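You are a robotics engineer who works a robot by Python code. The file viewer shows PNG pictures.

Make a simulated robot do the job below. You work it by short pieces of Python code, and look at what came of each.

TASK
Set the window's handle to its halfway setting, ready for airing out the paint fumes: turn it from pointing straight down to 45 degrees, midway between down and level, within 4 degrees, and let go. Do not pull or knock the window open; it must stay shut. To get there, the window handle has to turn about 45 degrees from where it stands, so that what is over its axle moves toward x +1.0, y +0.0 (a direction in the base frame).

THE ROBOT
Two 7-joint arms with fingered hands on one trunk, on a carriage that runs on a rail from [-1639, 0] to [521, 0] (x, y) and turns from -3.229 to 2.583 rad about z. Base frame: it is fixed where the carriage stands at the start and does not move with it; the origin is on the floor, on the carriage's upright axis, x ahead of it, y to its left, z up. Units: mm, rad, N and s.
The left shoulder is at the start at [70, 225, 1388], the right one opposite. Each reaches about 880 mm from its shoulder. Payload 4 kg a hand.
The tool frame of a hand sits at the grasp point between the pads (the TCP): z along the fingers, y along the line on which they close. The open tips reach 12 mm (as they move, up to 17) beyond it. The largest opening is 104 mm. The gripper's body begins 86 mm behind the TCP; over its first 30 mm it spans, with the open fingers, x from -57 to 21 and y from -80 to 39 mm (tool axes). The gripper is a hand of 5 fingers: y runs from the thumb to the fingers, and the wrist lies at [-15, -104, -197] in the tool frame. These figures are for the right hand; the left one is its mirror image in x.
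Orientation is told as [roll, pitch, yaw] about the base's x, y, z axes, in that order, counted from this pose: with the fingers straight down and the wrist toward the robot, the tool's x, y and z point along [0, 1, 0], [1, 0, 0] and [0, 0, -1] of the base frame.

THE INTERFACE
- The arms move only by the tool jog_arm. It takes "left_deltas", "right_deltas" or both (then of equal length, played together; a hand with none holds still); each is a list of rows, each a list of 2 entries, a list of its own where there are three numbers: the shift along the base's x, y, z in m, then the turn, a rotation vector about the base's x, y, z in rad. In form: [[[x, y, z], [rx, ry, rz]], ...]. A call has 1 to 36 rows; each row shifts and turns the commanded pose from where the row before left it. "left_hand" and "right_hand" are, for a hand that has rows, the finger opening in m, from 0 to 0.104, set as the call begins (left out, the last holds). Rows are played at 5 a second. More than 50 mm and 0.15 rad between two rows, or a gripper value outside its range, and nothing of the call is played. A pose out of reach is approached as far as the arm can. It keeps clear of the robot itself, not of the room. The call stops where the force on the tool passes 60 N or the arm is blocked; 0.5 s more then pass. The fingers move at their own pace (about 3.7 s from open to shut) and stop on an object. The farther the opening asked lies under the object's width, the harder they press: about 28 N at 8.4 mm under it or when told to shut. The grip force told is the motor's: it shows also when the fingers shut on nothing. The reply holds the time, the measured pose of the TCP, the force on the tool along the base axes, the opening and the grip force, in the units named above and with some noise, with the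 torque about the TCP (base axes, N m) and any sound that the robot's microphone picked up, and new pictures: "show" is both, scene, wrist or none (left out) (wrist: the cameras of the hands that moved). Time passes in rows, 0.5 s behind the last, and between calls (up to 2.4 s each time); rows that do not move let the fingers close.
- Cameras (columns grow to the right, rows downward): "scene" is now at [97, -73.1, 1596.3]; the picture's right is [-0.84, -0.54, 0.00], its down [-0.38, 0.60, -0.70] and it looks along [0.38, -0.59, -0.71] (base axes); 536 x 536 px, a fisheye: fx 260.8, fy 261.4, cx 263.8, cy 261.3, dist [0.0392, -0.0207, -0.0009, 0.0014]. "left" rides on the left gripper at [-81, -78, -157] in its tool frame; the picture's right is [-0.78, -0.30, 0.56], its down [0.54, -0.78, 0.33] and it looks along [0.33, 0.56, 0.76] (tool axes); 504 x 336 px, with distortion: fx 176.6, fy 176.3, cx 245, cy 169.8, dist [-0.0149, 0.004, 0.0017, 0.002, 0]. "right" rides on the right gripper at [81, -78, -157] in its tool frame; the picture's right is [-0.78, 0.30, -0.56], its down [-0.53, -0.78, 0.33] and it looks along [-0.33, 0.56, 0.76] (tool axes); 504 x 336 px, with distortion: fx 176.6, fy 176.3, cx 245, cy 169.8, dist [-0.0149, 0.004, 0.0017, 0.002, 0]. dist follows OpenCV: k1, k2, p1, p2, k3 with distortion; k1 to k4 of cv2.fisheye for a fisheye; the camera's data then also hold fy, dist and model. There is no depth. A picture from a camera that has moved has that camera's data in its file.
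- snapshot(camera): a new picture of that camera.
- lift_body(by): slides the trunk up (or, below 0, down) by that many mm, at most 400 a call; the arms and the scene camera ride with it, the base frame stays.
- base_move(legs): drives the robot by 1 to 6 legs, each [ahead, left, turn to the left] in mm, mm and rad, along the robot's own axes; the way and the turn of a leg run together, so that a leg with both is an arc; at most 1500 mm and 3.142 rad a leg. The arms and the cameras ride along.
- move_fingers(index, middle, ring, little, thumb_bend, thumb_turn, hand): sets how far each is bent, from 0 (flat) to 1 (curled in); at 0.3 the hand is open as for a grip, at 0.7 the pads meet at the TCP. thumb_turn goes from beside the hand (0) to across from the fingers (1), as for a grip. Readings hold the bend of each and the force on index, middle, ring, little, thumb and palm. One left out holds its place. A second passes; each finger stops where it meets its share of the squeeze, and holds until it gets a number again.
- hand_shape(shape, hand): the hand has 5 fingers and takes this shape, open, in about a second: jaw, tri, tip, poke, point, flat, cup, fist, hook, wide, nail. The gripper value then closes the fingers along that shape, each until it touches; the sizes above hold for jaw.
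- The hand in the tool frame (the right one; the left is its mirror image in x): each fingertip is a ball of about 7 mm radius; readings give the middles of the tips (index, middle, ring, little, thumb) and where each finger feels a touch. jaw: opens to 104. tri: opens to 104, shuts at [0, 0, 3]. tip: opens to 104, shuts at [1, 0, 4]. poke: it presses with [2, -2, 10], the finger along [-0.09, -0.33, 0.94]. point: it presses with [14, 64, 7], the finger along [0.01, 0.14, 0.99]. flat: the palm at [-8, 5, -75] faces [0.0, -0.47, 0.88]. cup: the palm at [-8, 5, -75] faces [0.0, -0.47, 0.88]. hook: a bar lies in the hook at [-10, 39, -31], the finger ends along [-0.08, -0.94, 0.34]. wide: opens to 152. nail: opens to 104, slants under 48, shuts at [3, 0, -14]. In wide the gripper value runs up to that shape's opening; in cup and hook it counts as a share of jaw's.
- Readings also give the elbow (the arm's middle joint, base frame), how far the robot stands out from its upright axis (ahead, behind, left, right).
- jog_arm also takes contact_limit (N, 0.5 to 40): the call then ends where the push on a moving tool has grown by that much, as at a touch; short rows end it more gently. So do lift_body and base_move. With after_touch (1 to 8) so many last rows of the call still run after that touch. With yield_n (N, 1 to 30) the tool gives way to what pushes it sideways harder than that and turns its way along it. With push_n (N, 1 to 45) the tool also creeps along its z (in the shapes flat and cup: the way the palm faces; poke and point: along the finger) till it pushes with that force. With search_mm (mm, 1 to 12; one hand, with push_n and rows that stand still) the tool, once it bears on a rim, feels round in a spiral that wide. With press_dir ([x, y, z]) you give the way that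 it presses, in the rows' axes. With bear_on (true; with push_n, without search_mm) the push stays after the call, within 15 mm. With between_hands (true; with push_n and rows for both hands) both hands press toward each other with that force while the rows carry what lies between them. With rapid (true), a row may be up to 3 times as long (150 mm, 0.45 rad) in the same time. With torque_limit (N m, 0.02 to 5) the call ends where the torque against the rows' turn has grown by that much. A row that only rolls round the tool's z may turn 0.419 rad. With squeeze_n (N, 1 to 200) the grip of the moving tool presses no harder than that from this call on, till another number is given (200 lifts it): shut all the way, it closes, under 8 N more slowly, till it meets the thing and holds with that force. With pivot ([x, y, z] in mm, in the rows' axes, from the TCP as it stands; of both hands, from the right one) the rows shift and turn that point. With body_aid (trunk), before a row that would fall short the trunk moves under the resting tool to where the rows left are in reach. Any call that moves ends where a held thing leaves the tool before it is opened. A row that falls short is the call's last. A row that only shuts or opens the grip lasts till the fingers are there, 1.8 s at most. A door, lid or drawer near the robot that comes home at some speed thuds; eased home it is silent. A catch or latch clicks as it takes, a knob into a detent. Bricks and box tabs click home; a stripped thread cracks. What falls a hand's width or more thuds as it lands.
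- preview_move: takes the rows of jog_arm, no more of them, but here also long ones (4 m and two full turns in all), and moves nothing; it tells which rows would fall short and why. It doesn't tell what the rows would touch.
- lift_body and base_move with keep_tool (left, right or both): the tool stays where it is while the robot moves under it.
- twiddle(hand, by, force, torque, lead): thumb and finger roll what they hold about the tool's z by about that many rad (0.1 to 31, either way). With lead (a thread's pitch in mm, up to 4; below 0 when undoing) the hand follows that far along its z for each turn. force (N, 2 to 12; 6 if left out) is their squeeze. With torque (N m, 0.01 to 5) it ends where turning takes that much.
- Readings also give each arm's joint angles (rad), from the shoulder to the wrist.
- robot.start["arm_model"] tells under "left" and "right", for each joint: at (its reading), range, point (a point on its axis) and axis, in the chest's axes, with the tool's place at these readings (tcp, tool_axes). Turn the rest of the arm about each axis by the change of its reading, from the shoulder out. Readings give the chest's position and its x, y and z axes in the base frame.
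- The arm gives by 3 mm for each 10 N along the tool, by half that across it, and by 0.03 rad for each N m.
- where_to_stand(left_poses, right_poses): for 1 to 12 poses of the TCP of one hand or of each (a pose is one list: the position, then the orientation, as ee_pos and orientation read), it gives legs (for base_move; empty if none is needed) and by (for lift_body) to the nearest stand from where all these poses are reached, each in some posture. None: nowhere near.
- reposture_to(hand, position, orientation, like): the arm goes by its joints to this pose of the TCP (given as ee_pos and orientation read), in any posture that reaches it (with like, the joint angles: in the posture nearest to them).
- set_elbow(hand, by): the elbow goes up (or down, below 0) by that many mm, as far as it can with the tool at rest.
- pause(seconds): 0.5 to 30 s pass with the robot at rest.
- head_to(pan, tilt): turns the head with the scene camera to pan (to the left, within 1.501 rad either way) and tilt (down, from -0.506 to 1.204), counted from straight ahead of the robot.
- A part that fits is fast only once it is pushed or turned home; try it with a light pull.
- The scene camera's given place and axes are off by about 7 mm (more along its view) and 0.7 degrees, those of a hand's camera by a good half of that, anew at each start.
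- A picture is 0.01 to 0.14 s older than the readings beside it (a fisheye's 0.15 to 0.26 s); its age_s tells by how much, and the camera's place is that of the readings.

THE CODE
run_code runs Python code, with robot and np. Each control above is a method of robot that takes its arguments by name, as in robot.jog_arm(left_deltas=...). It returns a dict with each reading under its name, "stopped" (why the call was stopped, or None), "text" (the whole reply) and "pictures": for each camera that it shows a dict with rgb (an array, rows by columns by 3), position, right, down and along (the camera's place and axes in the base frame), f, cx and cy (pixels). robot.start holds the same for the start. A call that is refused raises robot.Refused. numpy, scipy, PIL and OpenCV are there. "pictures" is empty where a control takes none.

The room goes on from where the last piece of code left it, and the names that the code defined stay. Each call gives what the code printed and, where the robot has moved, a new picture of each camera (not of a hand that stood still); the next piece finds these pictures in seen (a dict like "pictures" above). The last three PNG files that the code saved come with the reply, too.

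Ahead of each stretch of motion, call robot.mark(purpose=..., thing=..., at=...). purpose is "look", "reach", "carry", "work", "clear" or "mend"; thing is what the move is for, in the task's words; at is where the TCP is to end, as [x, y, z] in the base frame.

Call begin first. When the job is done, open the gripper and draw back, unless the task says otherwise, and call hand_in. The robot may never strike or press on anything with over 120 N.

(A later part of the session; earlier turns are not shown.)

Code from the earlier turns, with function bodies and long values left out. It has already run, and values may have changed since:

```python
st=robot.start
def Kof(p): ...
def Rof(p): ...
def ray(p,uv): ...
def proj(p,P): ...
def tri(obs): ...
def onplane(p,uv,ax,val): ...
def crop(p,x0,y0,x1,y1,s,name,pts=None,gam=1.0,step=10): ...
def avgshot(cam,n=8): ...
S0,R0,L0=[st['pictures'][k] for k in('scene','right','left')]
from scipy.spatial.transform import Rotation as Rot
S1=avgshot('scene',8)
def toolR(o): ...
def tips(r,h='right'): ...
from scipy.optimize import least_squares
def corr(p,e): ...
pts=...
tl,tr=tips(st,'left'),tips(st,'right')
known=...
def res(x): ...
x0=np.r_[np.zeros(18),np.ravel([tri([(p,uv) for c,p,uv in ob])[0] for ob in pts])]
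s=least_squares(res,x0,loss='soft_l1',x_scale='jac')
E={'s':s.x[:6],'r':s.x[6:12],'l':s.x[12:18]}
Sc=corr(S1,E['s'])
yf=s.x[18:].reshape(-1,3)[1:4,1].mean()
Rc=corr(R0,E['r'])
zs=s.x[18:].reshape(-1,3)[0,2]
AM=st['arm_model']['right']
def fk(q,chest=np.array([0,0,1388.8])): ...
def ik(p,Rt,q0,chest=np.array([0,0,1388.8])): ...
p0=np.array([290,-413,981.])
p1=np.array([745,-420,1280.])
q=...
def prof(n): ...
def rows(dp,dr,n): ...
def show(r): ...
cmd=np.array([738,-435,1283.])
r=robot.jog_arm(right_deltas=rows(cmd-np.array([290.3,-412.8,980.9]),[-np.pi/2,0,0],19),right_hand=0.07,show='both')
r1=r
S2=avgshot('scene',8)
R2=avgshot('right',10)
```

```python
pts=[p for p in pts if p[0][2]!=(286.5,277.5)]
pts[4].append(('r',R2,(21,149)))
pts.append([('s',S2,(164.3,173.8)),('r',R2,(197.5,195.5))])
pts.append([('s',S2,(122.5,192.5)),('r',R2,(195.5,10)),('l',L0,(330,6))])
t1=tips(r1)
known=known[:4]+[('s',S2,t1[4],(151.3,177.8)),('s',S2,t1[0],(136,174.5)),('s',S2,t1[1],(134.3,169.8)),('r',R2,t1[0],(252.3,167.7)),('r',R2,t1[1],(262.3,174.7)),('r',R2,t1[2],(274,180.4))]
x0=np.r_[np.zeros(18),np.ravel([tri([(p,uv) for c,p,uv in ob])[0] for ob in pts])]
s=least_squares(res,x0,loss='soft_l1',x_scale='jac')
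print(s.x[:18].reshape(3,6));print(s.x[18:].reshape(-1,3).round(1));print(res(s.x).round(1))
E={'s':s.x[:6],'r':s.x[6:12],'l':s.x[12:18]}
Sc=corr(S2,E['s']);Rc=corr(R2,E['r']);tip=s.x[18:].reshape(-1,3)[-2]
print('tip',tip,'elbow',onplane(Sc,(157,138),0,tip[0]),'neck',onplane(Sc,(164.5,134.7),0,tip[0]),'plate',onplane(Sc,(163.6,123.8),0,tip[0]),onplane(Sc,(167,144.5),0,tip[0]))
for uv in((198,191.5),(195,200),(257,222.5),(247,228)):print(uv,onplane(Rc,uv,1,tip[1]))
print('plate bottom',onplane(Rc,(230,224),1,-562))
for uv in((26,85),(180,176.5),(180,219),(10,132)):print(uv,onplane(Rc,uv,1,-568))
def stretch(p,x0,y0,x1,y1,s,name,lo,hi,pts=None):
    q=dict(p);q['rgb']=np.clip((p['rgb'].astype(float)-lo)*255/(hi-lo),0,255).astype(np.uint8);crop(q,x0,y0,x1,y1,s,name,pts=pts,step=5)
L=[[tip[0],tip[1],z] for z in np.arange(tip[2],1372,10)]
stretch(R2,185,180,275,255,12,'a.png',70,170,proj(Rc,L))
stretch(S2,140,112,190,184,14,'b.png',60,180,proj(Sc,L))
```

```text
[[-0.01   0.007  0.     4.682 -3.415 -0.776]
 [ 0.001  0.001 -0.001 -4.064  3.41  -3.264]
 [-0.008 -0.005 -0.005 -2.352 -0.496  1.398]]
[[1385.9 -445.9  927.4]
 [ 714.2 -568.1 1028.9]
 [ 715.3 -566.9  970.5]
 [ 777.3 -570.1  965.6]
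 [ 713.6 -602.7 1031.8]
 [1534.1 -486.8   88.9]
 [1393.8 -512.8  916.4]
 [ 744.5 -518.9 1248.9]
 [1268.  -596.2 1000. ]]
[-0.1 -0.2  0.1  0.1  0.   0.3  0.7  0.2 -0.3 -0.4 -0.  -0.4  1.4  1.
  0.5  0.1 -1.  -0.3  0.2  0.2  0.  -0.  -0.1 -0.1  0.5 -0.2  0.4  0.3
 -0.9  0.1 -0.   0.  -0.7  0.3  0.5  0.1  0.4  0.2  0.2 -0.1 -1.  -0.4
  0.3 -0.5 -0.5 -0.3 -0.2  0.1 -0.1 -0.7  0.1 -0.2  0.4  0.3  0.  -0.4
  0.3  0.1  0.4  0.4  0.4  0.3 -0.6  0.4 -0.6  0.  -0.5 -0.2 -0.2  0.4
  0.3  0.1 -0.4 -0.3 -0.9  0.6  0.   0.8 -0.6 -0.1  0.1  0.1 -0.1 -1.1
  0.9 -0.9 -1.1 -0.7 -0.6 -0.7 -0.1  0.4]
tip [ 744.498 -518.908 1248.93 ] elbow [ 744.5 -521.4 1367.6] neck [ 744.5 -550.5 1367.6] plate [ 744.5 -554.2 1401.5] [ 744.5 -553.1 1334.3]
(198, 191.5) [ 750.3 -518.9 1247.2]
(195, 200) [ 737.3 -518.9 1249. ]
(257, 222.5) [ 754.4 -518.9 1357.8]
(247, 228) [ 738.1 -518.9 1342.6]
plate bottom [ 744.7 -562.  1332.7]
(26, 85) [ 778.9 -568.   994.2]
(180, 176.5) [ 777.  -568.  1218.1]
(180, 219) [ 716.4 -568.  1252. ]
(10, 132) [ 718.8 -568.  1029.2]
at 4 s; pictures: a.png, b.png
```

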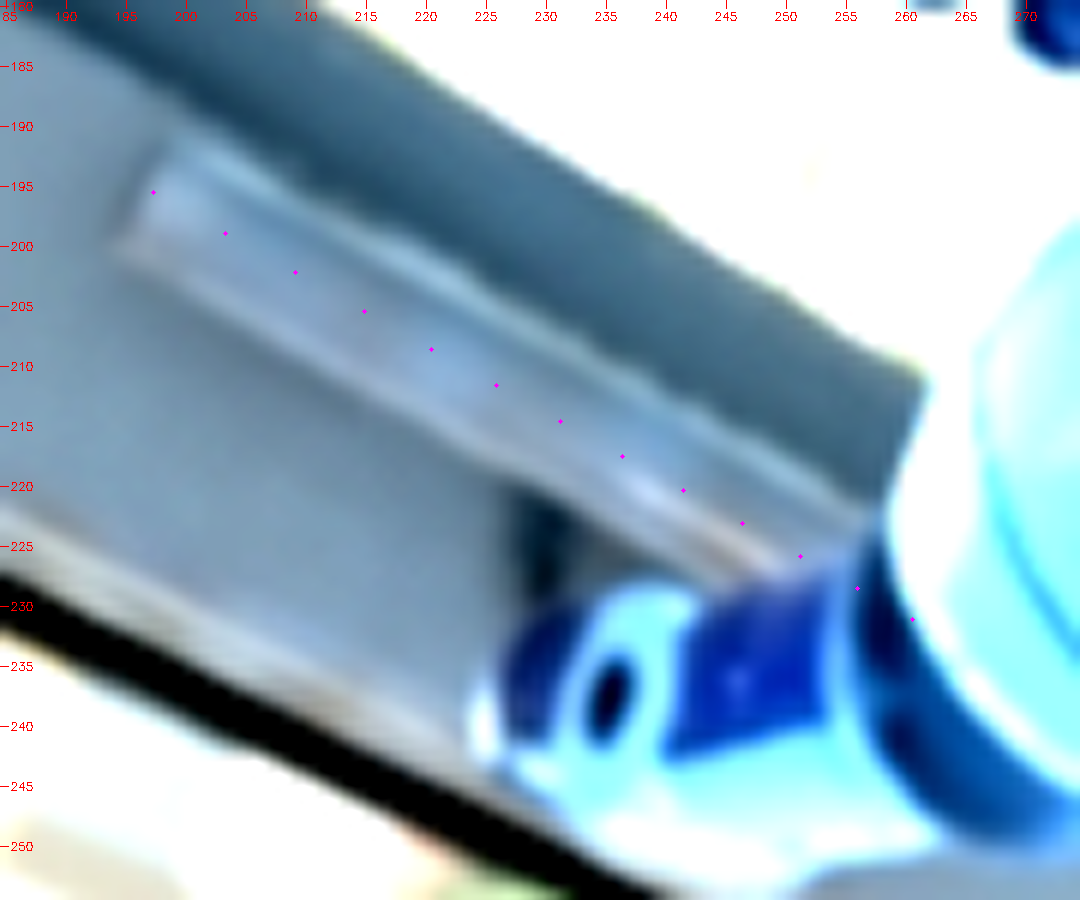

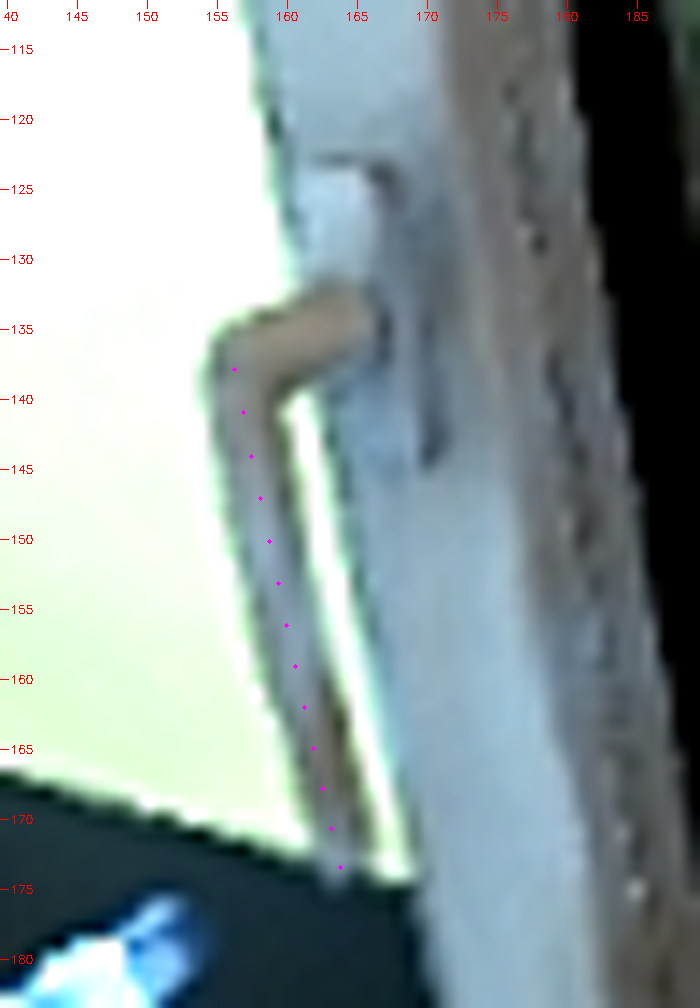

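```python
g=np.array([745,-520,1280.])
robot.mark(purpose='reach',thing='window handle',at=g.tolist())
r=robot.jog_arm(right_deltas=rows(g-cmd,[0,0,0],8),right_hand=0.046,show='both');cmd=g.copy()
show(r);r2=r
S3=avgshot('scene',6);R3=avgshot('right',8)
L=[[745,-521,z] for z in np.arange(1247.5,1372,10)]
crop(S3,120,112,195,195,12,'a.png',step=5,pts=proj(corr(S3,E['s']),tips(r2)))
crop(R3,180,150,310,270,8,'b.png',step=5,gam=.9,pts=np.r_[proj(corr(R3,E['r']),tips(r2)),proj(corr(R3,E['r']),L)])
```

```text
stopped None
t: 6.3
right_ee_pos: [746.0, -520.8, 1280.7]
right_orientation: [-1.569, 0.003, -0.001]
right_contact_force: [-0.3, 0.3, -0.1]
right_ft_torque: [-0.01, 0.02, -0.01]
right_gripper_width: 45.3
right_finger_force: 0.0
right_shape: jaw
right_bend: [0.53, 0.52, 0.52, 0.52, 0.52, 1.0]
right_finger forces: [0.1, 0.1, 0.1, 0.0, 0.0, 0.1]
right_fingertips: [[6.5, 28.1, 3.2], [-11.8, 29.9, 4.0], [-26.8, 30.8, 0.8], [-42.3, 33.3, -12.0], [0.1, -31.2, 2.7]]
right_joint angles: [1.002, 0.518, -0.66, 1.072, -0.635, -1.175, -0.237]
right_elbow: [329.5, -382.8, 1239.9]
right joints allow a turn about the tool's z of: [1.047, -1.047]
trunk travel left (down, up): [-883.0, 57.0]
robot x, y, heading: [-5.3, -3.0, 0.001]
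stands out: [811.0, 1859.0, 324.0, 535.0]
chest position: [-0.5, 0.4, 1388.8]
chest axes: [[1.0, 0.0, 0.0], [0.0, 1.0, 0.0], [0.0, 0.0, 1.0]]
head pan, tilt: [-1.0, 0.791]
at 6 s; pictures: scene, right, a.png, b.png
```

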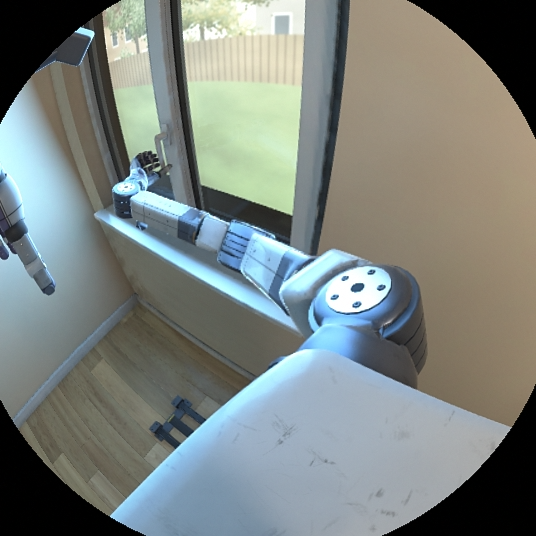

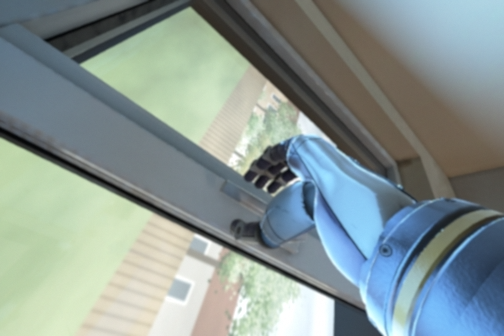

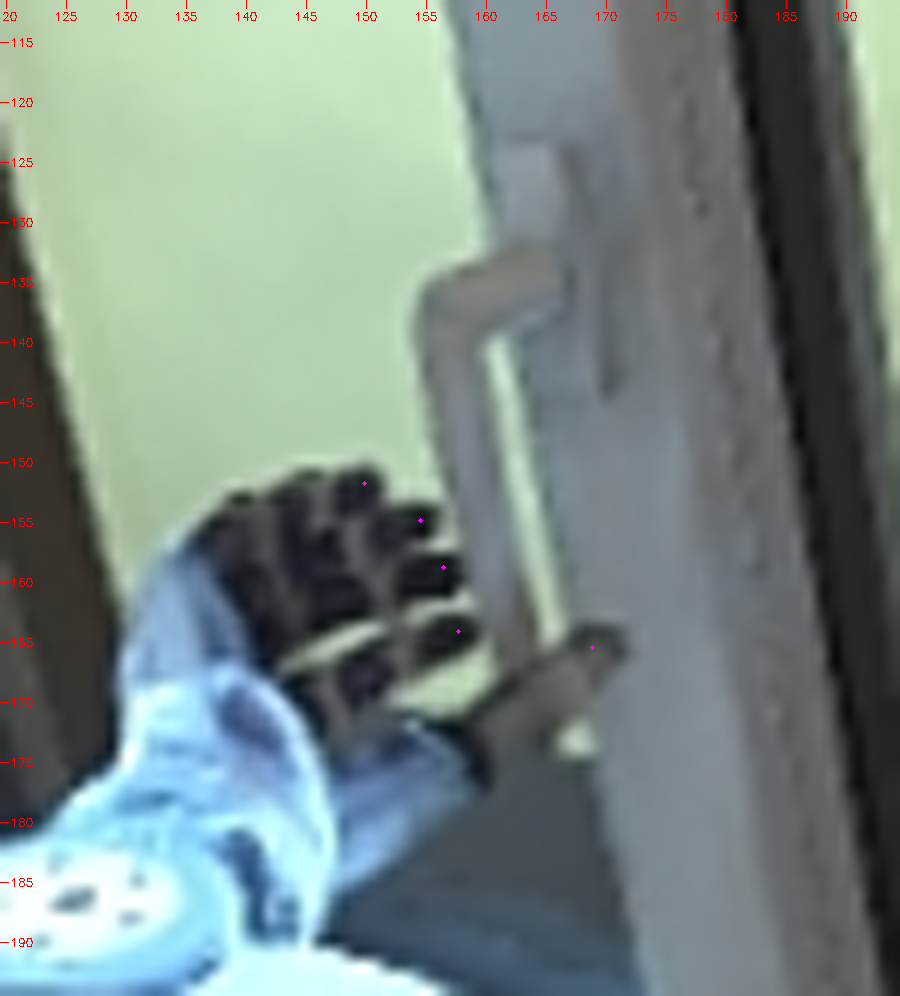

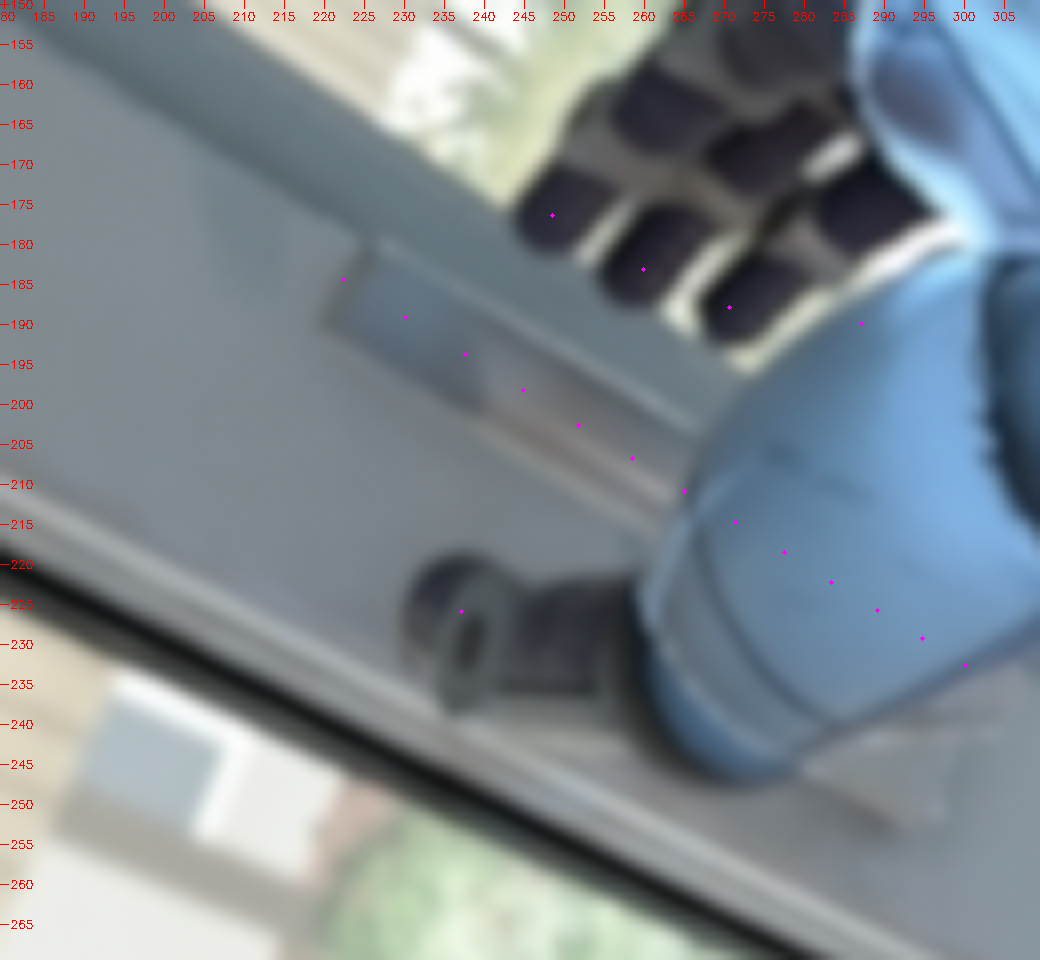

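```python
print(tri([(corr(S2,E['s']),(164.3,173.8)),(corr(R2,E['r']),(197,195.5)),(corr(R3,E['r']),(223,185))]))
Z=[[0,0,0],[0,0,0]]
r=robot.jog_arm(right_deltas=[Z]*4,right_hand=0.006,squeeze_n=22,show='both')
show(r);r3=r
R4=avgshot('right',6);S4=avgshot('scene',6)
crop(S4,120,112,195,195,12,'a.png',step=5,pts=proj(corr(S4,E['s']),tips(r3)))
crop(R4,180,150,310,270,8,'b.png',step=5,gam=.9,pts=np.r_[proj(corr(R4,E['r']),tips(r3)),proj(corr(R4,E['r']),L)])
```

```text
(array([ 744.1, -519.7, 1248. ]), [0.7, 0.9, 0.2])
stopped None
t: 8.5
right_ee_pos: [747.7, -520.0, 1279.9]
right_orientation: [-1.572, 0.004, 0.001]
right_contact_force: [2.1, 0.4, 1.3]
right_mean force: [1.13, 0.0, 0.54]
right_ft_torque: [0.01, 0.07, 0.0]
right_gripper_width: 10.9
right_finger_force: 15.6
right_shape: jaw
right_bend: [0.66, 0.66, 0.66, 0.7, 0.64, 1.0]
right_finger forces: [9.0, 5.1, 2.6, 0.0, 14.6, 0.0]
right_fingertips: [[5.8, 11.9, 3.6], [-11.1, 12.2, 4.5], [-28.1, 12.9, -0.2], [-42.2, 9.3, -12.0], [0.3, -13.4, 2.2]]
right_touch: [[6.1, 8.1, 4.1], [-10.9, 7.8, 3.0], [-27.9, 7.9, 1.5], -, [-0.7, -8.9, 2.4]]
right_joint angles: [1.002, 0.518, -0.66, 1.073, -0.634, -1.175, -0.241]
right_elbow: [329.5, -382.8, 1239.9]
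right joints allow a turn about the tool's z of: [1.047, -1.047]
trunk travel left (down, up): [-883.0, 57.0]
robot x, y, heading: [-5.3, -3.0, 0.001]
stands out: [799.0, 1859.0, 325.0, 534.0]
chest position: [-0.1, -0.3, 1388.8]
chest axes: [[1.0, 0.0001, -0.0004], [-0.0001, 1.0, -0.0001], [0.0004, 0.0001, 1.0]]
head pan, tilt: [-1.0, 0.791]
at 8 s; pictures: scene, right, a.png, b.png
```

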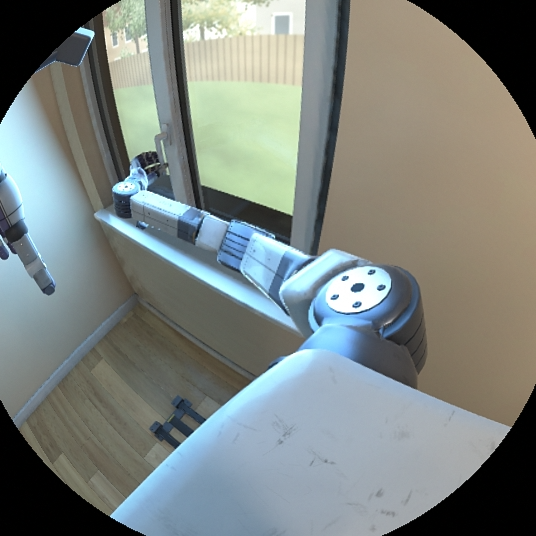

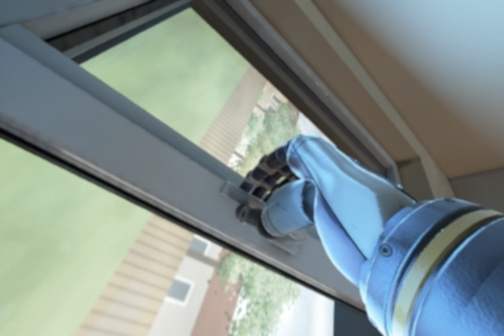

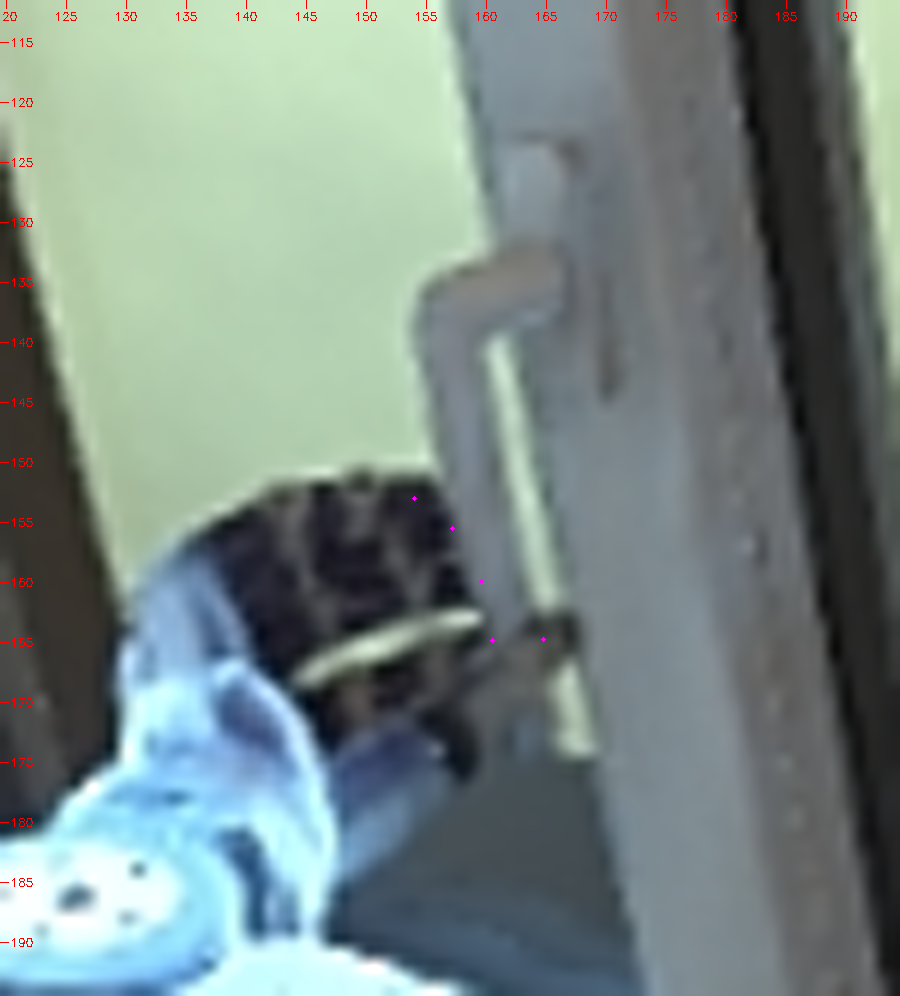

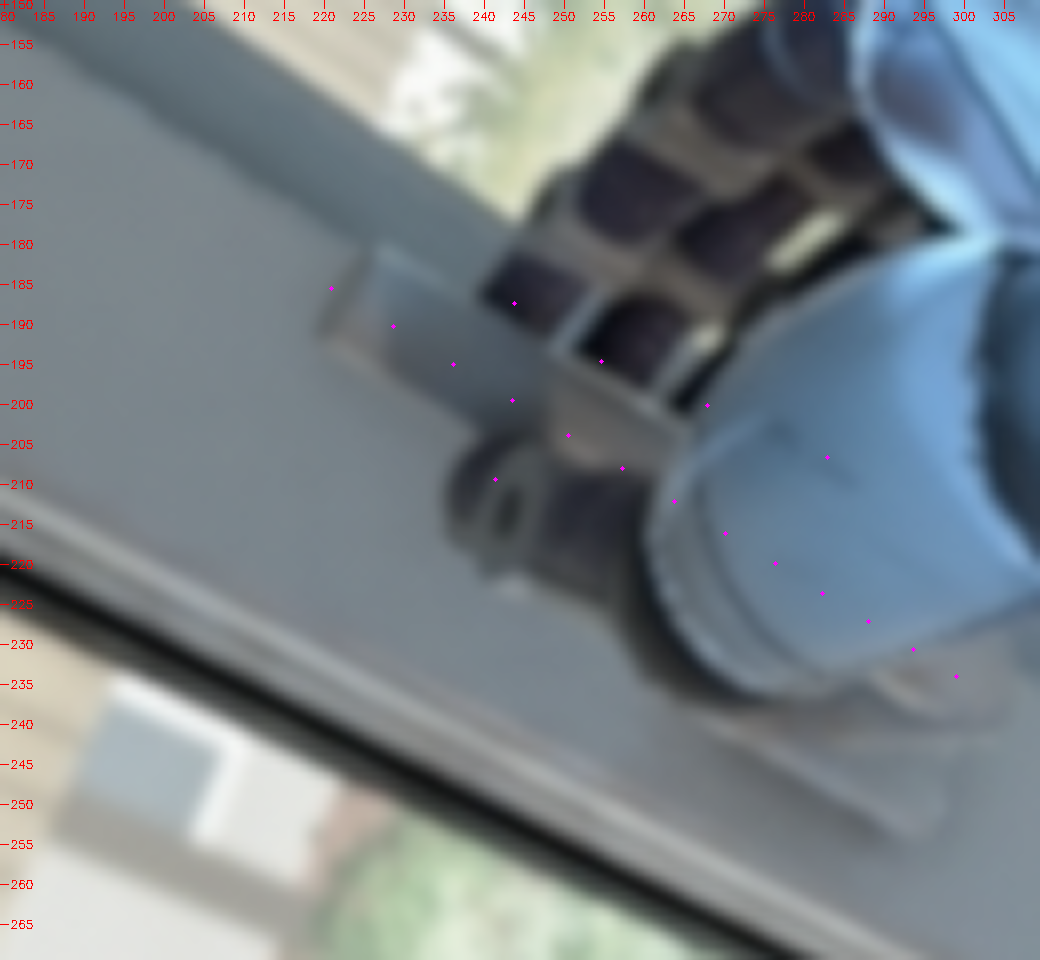

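```python
a=np.radians(44.5)
robot.mark(purpose='work',thing='window handle',at=[746-87.5*np.sin(a),-520,1367.5-87.5*np.cos(a)])
r=robot.jog_arm(right_deltas=rows([0,-1,0],[0,a,0],18),pivot=[-0.5,0,87.5],contact_limit=30,show='both')
show(r);r4=r
R5=avgshot('right',8);S5=avgshot('scene',8)
def lev(deg,ax=(745.5,-521,1367.5)):
    t=np.radians(deg);return np.array(ax)+np.outer(np.arange(0,121,10),[-np.sin(t),0,-np.cos(t)])
crop(S5,125,112,200,195,12,'a.png',step=5,pts=proj(corr(S5,E['s']),lev(45)))
crop(R5,180,150,310,270,8,'b.png',step=5,gam=.9,pts=proj(corr(R5,E['r']),lev(45)))
```

```text
stopped stopped in row 9 (right hand): the force on the tool changed by as much as was asked; the commanded pose now lies on the row's line, as far along as the tool got
t: 10.9
right_ee_pos: [736.0, -515.4, 1284.3]
right_orientation: [-1.572, 0.283, 0.031]
right_contact_force: [11.1, 1.8, -1.9]
right_ft_torque: [0.03, 0.11, 0.01]
right_gripper_width: 11.6
right_finger_force: 20.3
right_shape: jaw
right_bend: [0.56, 0.6, 0.64, 0.7, 0.64, 1.0]
right_finger forces: [14.5, 8.2, 3.3, 0.0, 17.0, 0.1]
right_fingertips: [[6.2, 22.0, 6.0], [-12.0, 17.5, 5.6], [-27.2, 13.2, 0.6], [-42.2, 9.3, -12.0], [4.9, -3.3, -1.3]]
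right_touch: [[6.9, 18.6, 5.9], [-11.0, 14.3, 5.7], [-26.5, 10.1, 3.2], -, [1.7, 1.2, 2.7]]
right_joint angles: [1.019, 0.564, -0.667, 1.182, -0.403, -1.281, -0.592]
right_elbow: [328.4, -396.8, 1247.2]
right joints allow a turn about the tool's z of: [1.571, -1.047]
trunk travel left (down, up): [-884.0, 56.0]
robot x, y, heading: [-5.6, -3.0, 0.001]
stands out: [793.0, 1859.0, 324.0, 531.0]
chest position: [3.0, -1.3, 1389.1]
chest axes: [[1.0, -0.0005, -0.0033], [0.0005, 1.0, 0.0006], [0.0033, -0.0006, 1.0]]
head pan, tilt: [-1.0, 0.791]
stopped in row 9 (right hand): the force on the tool changed by as much as was asked; the commanded pose now lies on the row's line, as far along as the tool got
at 11 s; pictures: scene, right, left, a.png, b.png
```

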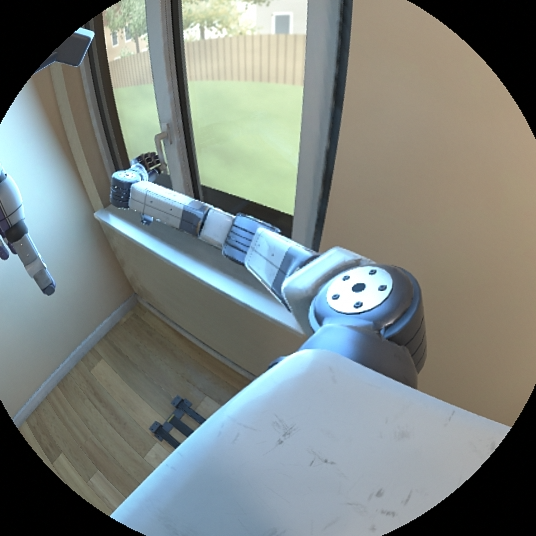

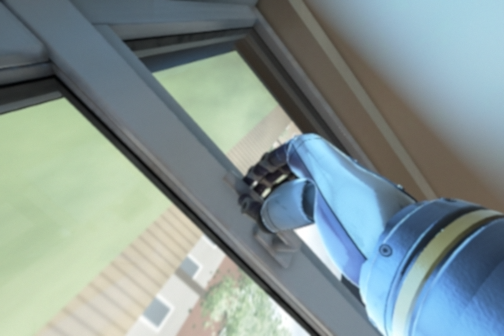

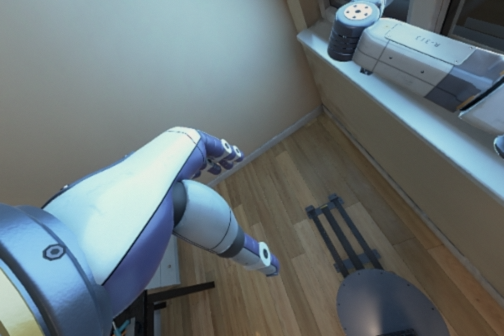

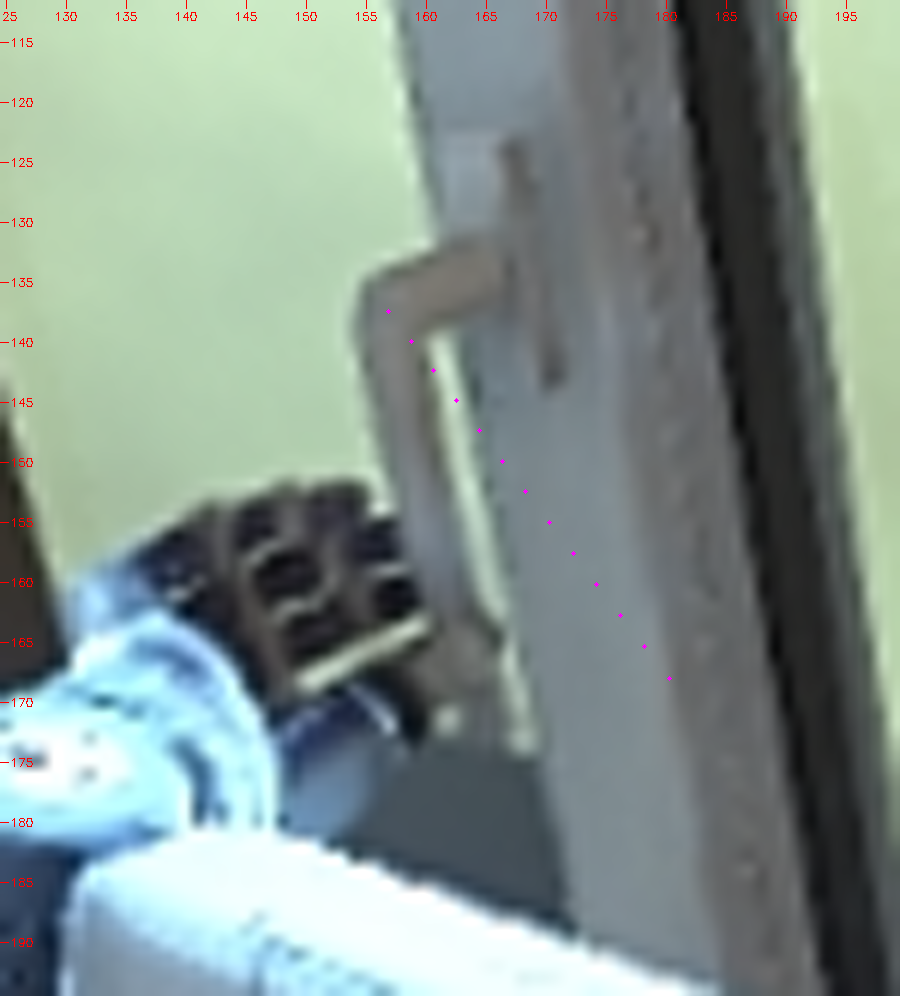

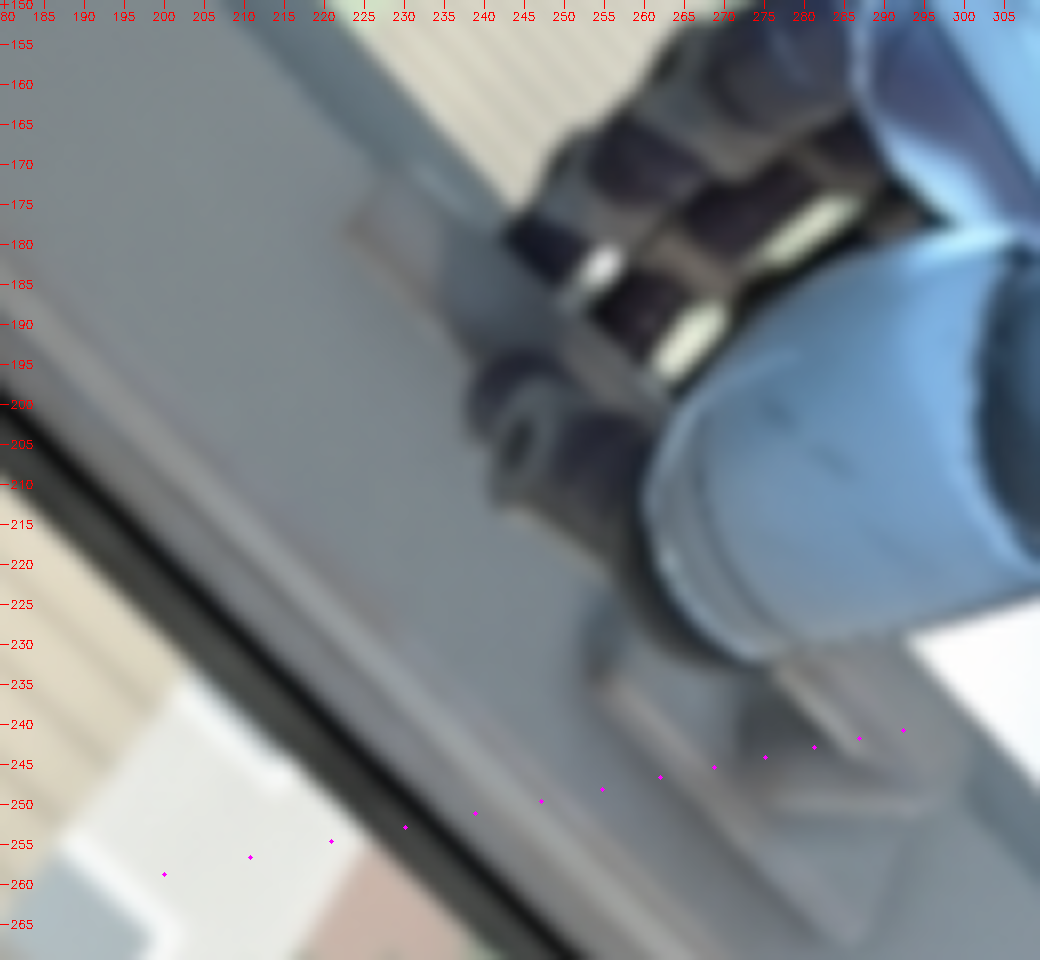

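```python
R5=avgshot('right',16)
stretch(R5,235,205,320,285,12,'a.png',50,160)
Sa=dict(S1);Sa['rgb']=np.mean([S1['rgb'],S2['rgb'],S3['rgb']],0).astype(np.uint8)
stretch(Sa,145,115,180,152,24,'b.png',70,170)
crop(S5,70,0,350,270,4,'c.png',step=20,gam=.8)
r=robot.pause(seconds=0.5);show(r)
```

```text
stopped None
t: 11.4
right_ee_pos: [736.1, -515.2, 1284.2]
right_orientation: [-1.573, 0.285, 0.031]
right_contact_force: [12.2, 0.8, -3.5]
right_mean force: [12.33, 1.13, -3.17]
right_ft_torque: [0.0, 0.07, 0.02]
right_gripper_width: 12.3
right_finger_force: 19.4
right_shape: jaw
right_bend: [0.56, 0.6, 0.65, 0.7, 0.64, 1.0]
right_finger forces: [13.5, 8.1, 3.2, 0.1, 14.0, 0.1]
right_fingertips: [[5.0, 22.5, 5.8], [-12.0, 17.5, 5.6], [-27.2, 13.2, 0.6], [-42.2, 9.3, -12.0], [2.9, -3.0, -0.6]]
right_touch: [[6.7, 17.7, 6.0], [-10.6, 14.1, 5.8], [-26.6, 9.2, 3.4], -, [2.0, 1.7, 1.8]]
right_joint angles: [1.019, 0.565, -0.667, 1.183, -0.401, -1.283, -0.593]
right_elbow: [331.4, -398.1, 1249.1]
trunk travel left (down, up): [-884.0, 56.0]
robot x, y, heading: [-5.3, -3.0, 0.001]
stands out: [792.0, 1859.0, 324.0, 531.0]
chest position: [3.5, -1.0, 1389.2]
chest axes: [[1.0, 0.0, -0.0034], [0.0, 1.0, 0.0003], [0.0034, -0.0003, 1.0]]
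head pan, tilt: [-1.0, 0.791]
at 11 s; pictures: scene, a.png, b.png, c.png
```

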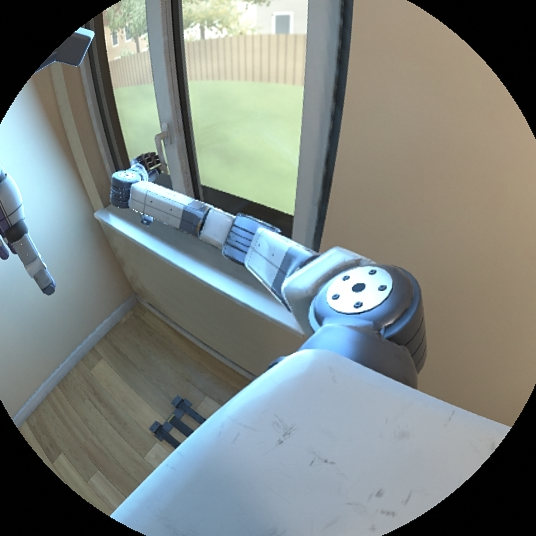

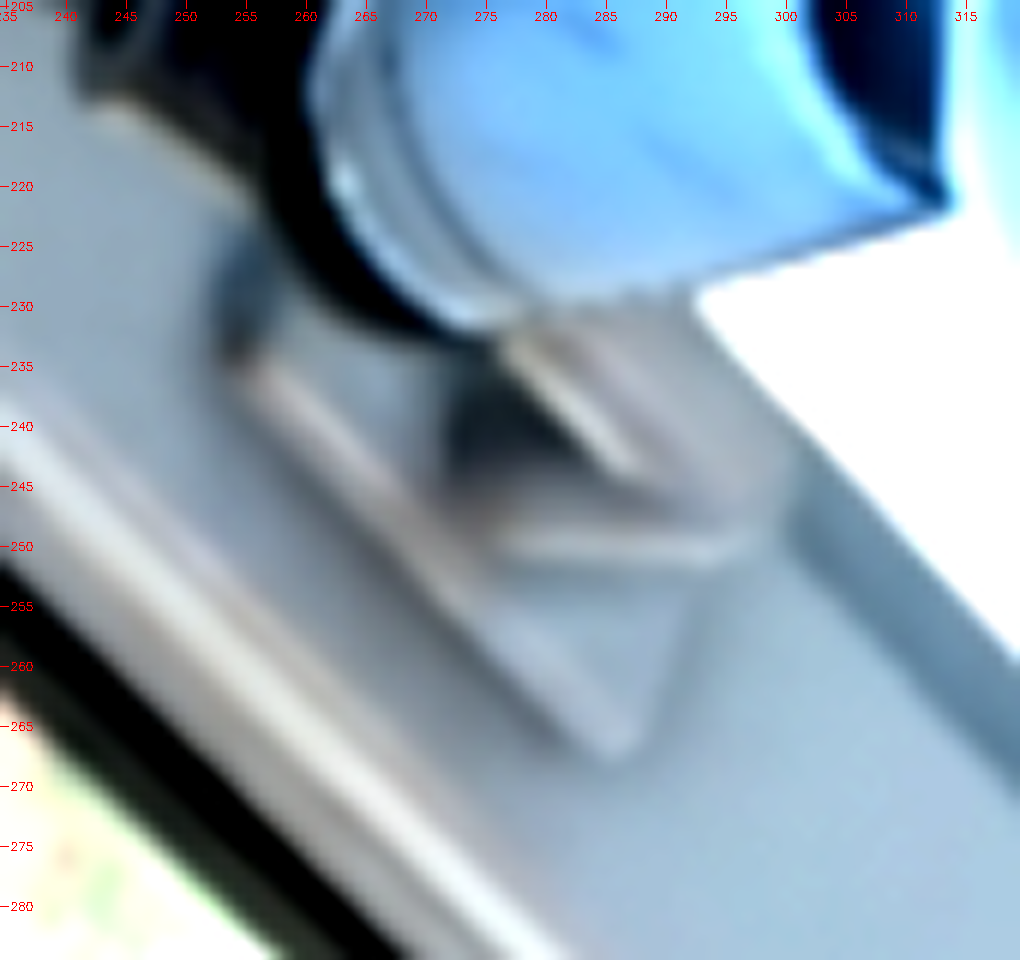

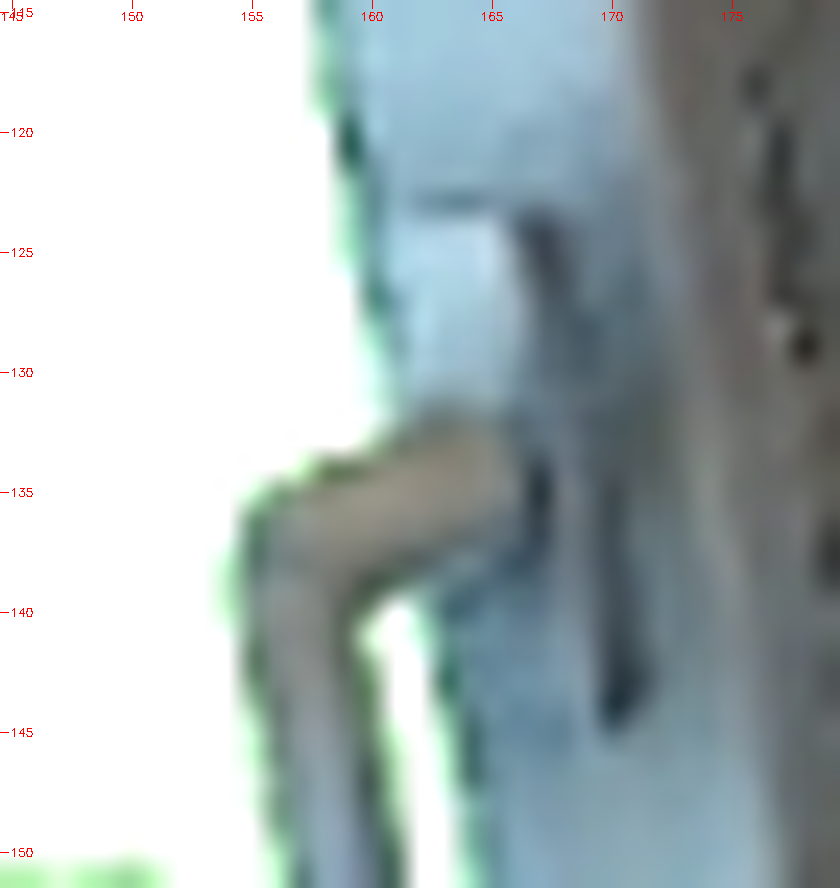

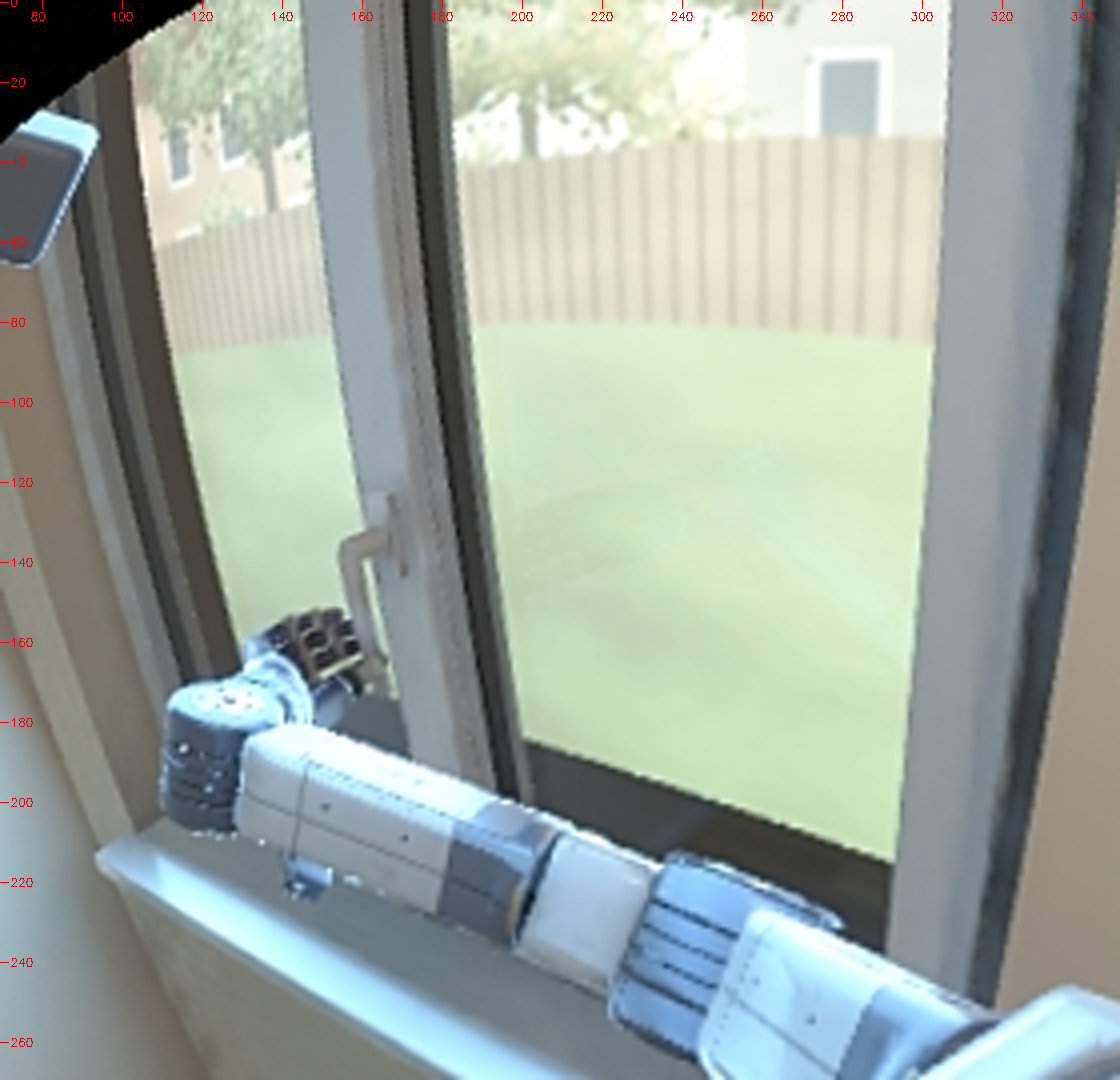

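```python
def lever_est(r):
    R=toolR(r['right_orientation']);p=np.array(r['right_ee_pos']);T=r.get('right_touch');out=[]
    for i,t in enumerate(T or []):
        if isinstance(t,(list,tuple,np.ndarray)):
            w=p+R@np.array(t,float);dx,dz=746.5-w[0],1367.5-w[2];rad=np.hypot(dx,dz)
            out.append((i,round(np.degrees(np.arctan2(dx,dz)+(1 if i<4 else -1)*np.arcsin(8.3/rad)),1),round(rad,1),round(w[1],1)))
    return [tuple(map(float,o)) for o in out]
print(fk(np.array(r['right_joint angles']))[0],fk(np.array(r3['right_joint angles']))[0],lever_est(r3),lever_est(r),r['right_touch'])
robot.mark(purpose='work',thing='window handle',at=[724,-519,1285])
r=robot.jog_arm(right_deltas=rows([-12,-3,0],[0,0,0],5)+[Z,Z],squeeze_n=200,show='both');show(r);r5=r
print(lever_est(r),fk(np.array(r['right_joint angles']))[0])
R6=avgshot('right',6);S6=avgshot('scene',6)
crop(S6,125,112,200,195,12,'a.png',step=5,pts=proj(corr(S6,E['s']),lev(0)))
crop(R6,180,150,310,270,8,'b.png',step=5,gam=.9,pts=proj(corr(R6,E['r']),lev(0)))
```

```text
[ 731.407 -514.748 1286.48 ] [ 746.749 -519.607 1280.882] [(0.0, -0.6, 94.2, -524.1), (1.0, -0.6, 77.3, -523.0), (2.0, -0.9, 60.4, -521.5), (4.0, -0.4, 87.2, -522.4)] [(0.0, 2.1, 94.8, -520.7), (1.0, 1.5, 77.3, -520.5), (2.0, 2.2, 60.7, -518.0), (4.0, 0.7, 86.2, -517.0)] [[6.7, 17.7, 6.0], [-10.6, 14.1, 5.8], [-26.6, 9.2, 3.4], None, [2.0, 1.7, 1.8]]
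stopped None
t: 13.3
right_ee_pos: [731.1, -514.5, 1283.8]
right_orientation: [-1.576, 0.282, 0.041]
right_contact_force: [28.3, 1.1, 1.2]
right_mean force: [28.71, 1.22, 0.63]
right_ft_torque: [-0.03, -0.07, 0.16]
right_gripper_width: 12.0
right_finger_force: 19.0
right_shape: jaw
right_bend: [0.54, 0.58, 0.63, 0.7, 0.78, 1.0]
right_finger forces: [19.8, 11.7, 6.1, 0.1, 8.4, 0.0]
right_fingertips: [[6.3, 25.3, 7.1], [-12.8, 20.6, 6.4], [-28.2, 15.4, 2.0], [-42.2, 9.3, -12.0], [2.5, 0.7, -1.9]]
right_touch: [[7.0, 20.8, 7.2], [-11.1, 15.9, 7.2], [-27.0, 11.8, 2.1], -, [2.3, 5.3, 1.6]]
right_joint angles: [0.995, 0.59, -0.658, 1.236, -0.391, -1.29, -0.6]
right_elbow: [321.5, -404.2, 1247.8]
right joints allow a turn about the tool's z of: [1.745, -1.222]
trunk travel left (down, up): [-884.0, 56.0]
robot x, y, heading: [-5.2, -3.0, 0.001]
stands out: [790.0, 1859.0, 325.0, 532.0]
chest position: [8.2, 0.7, 1389.3]
chest axes: [[1.0, 0.0002, -0.0067], [-0.0002, 1.0, -0.0004], [0.0067, 0.0004, 1.0]]
head pan, tilt: [-1.0, 0.791]
[(0.0, 3.2, 96.2, -521.0), (1.0, 3.7, 77.5, -520.9), (2.0, 4.5, 61.1, -515.7), (4.0, 1.7, 88.1, -515.9)] [ 724.398 -515.891 1287.969]
at 13 s; pictures: scene, left, a.png, b.png
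```

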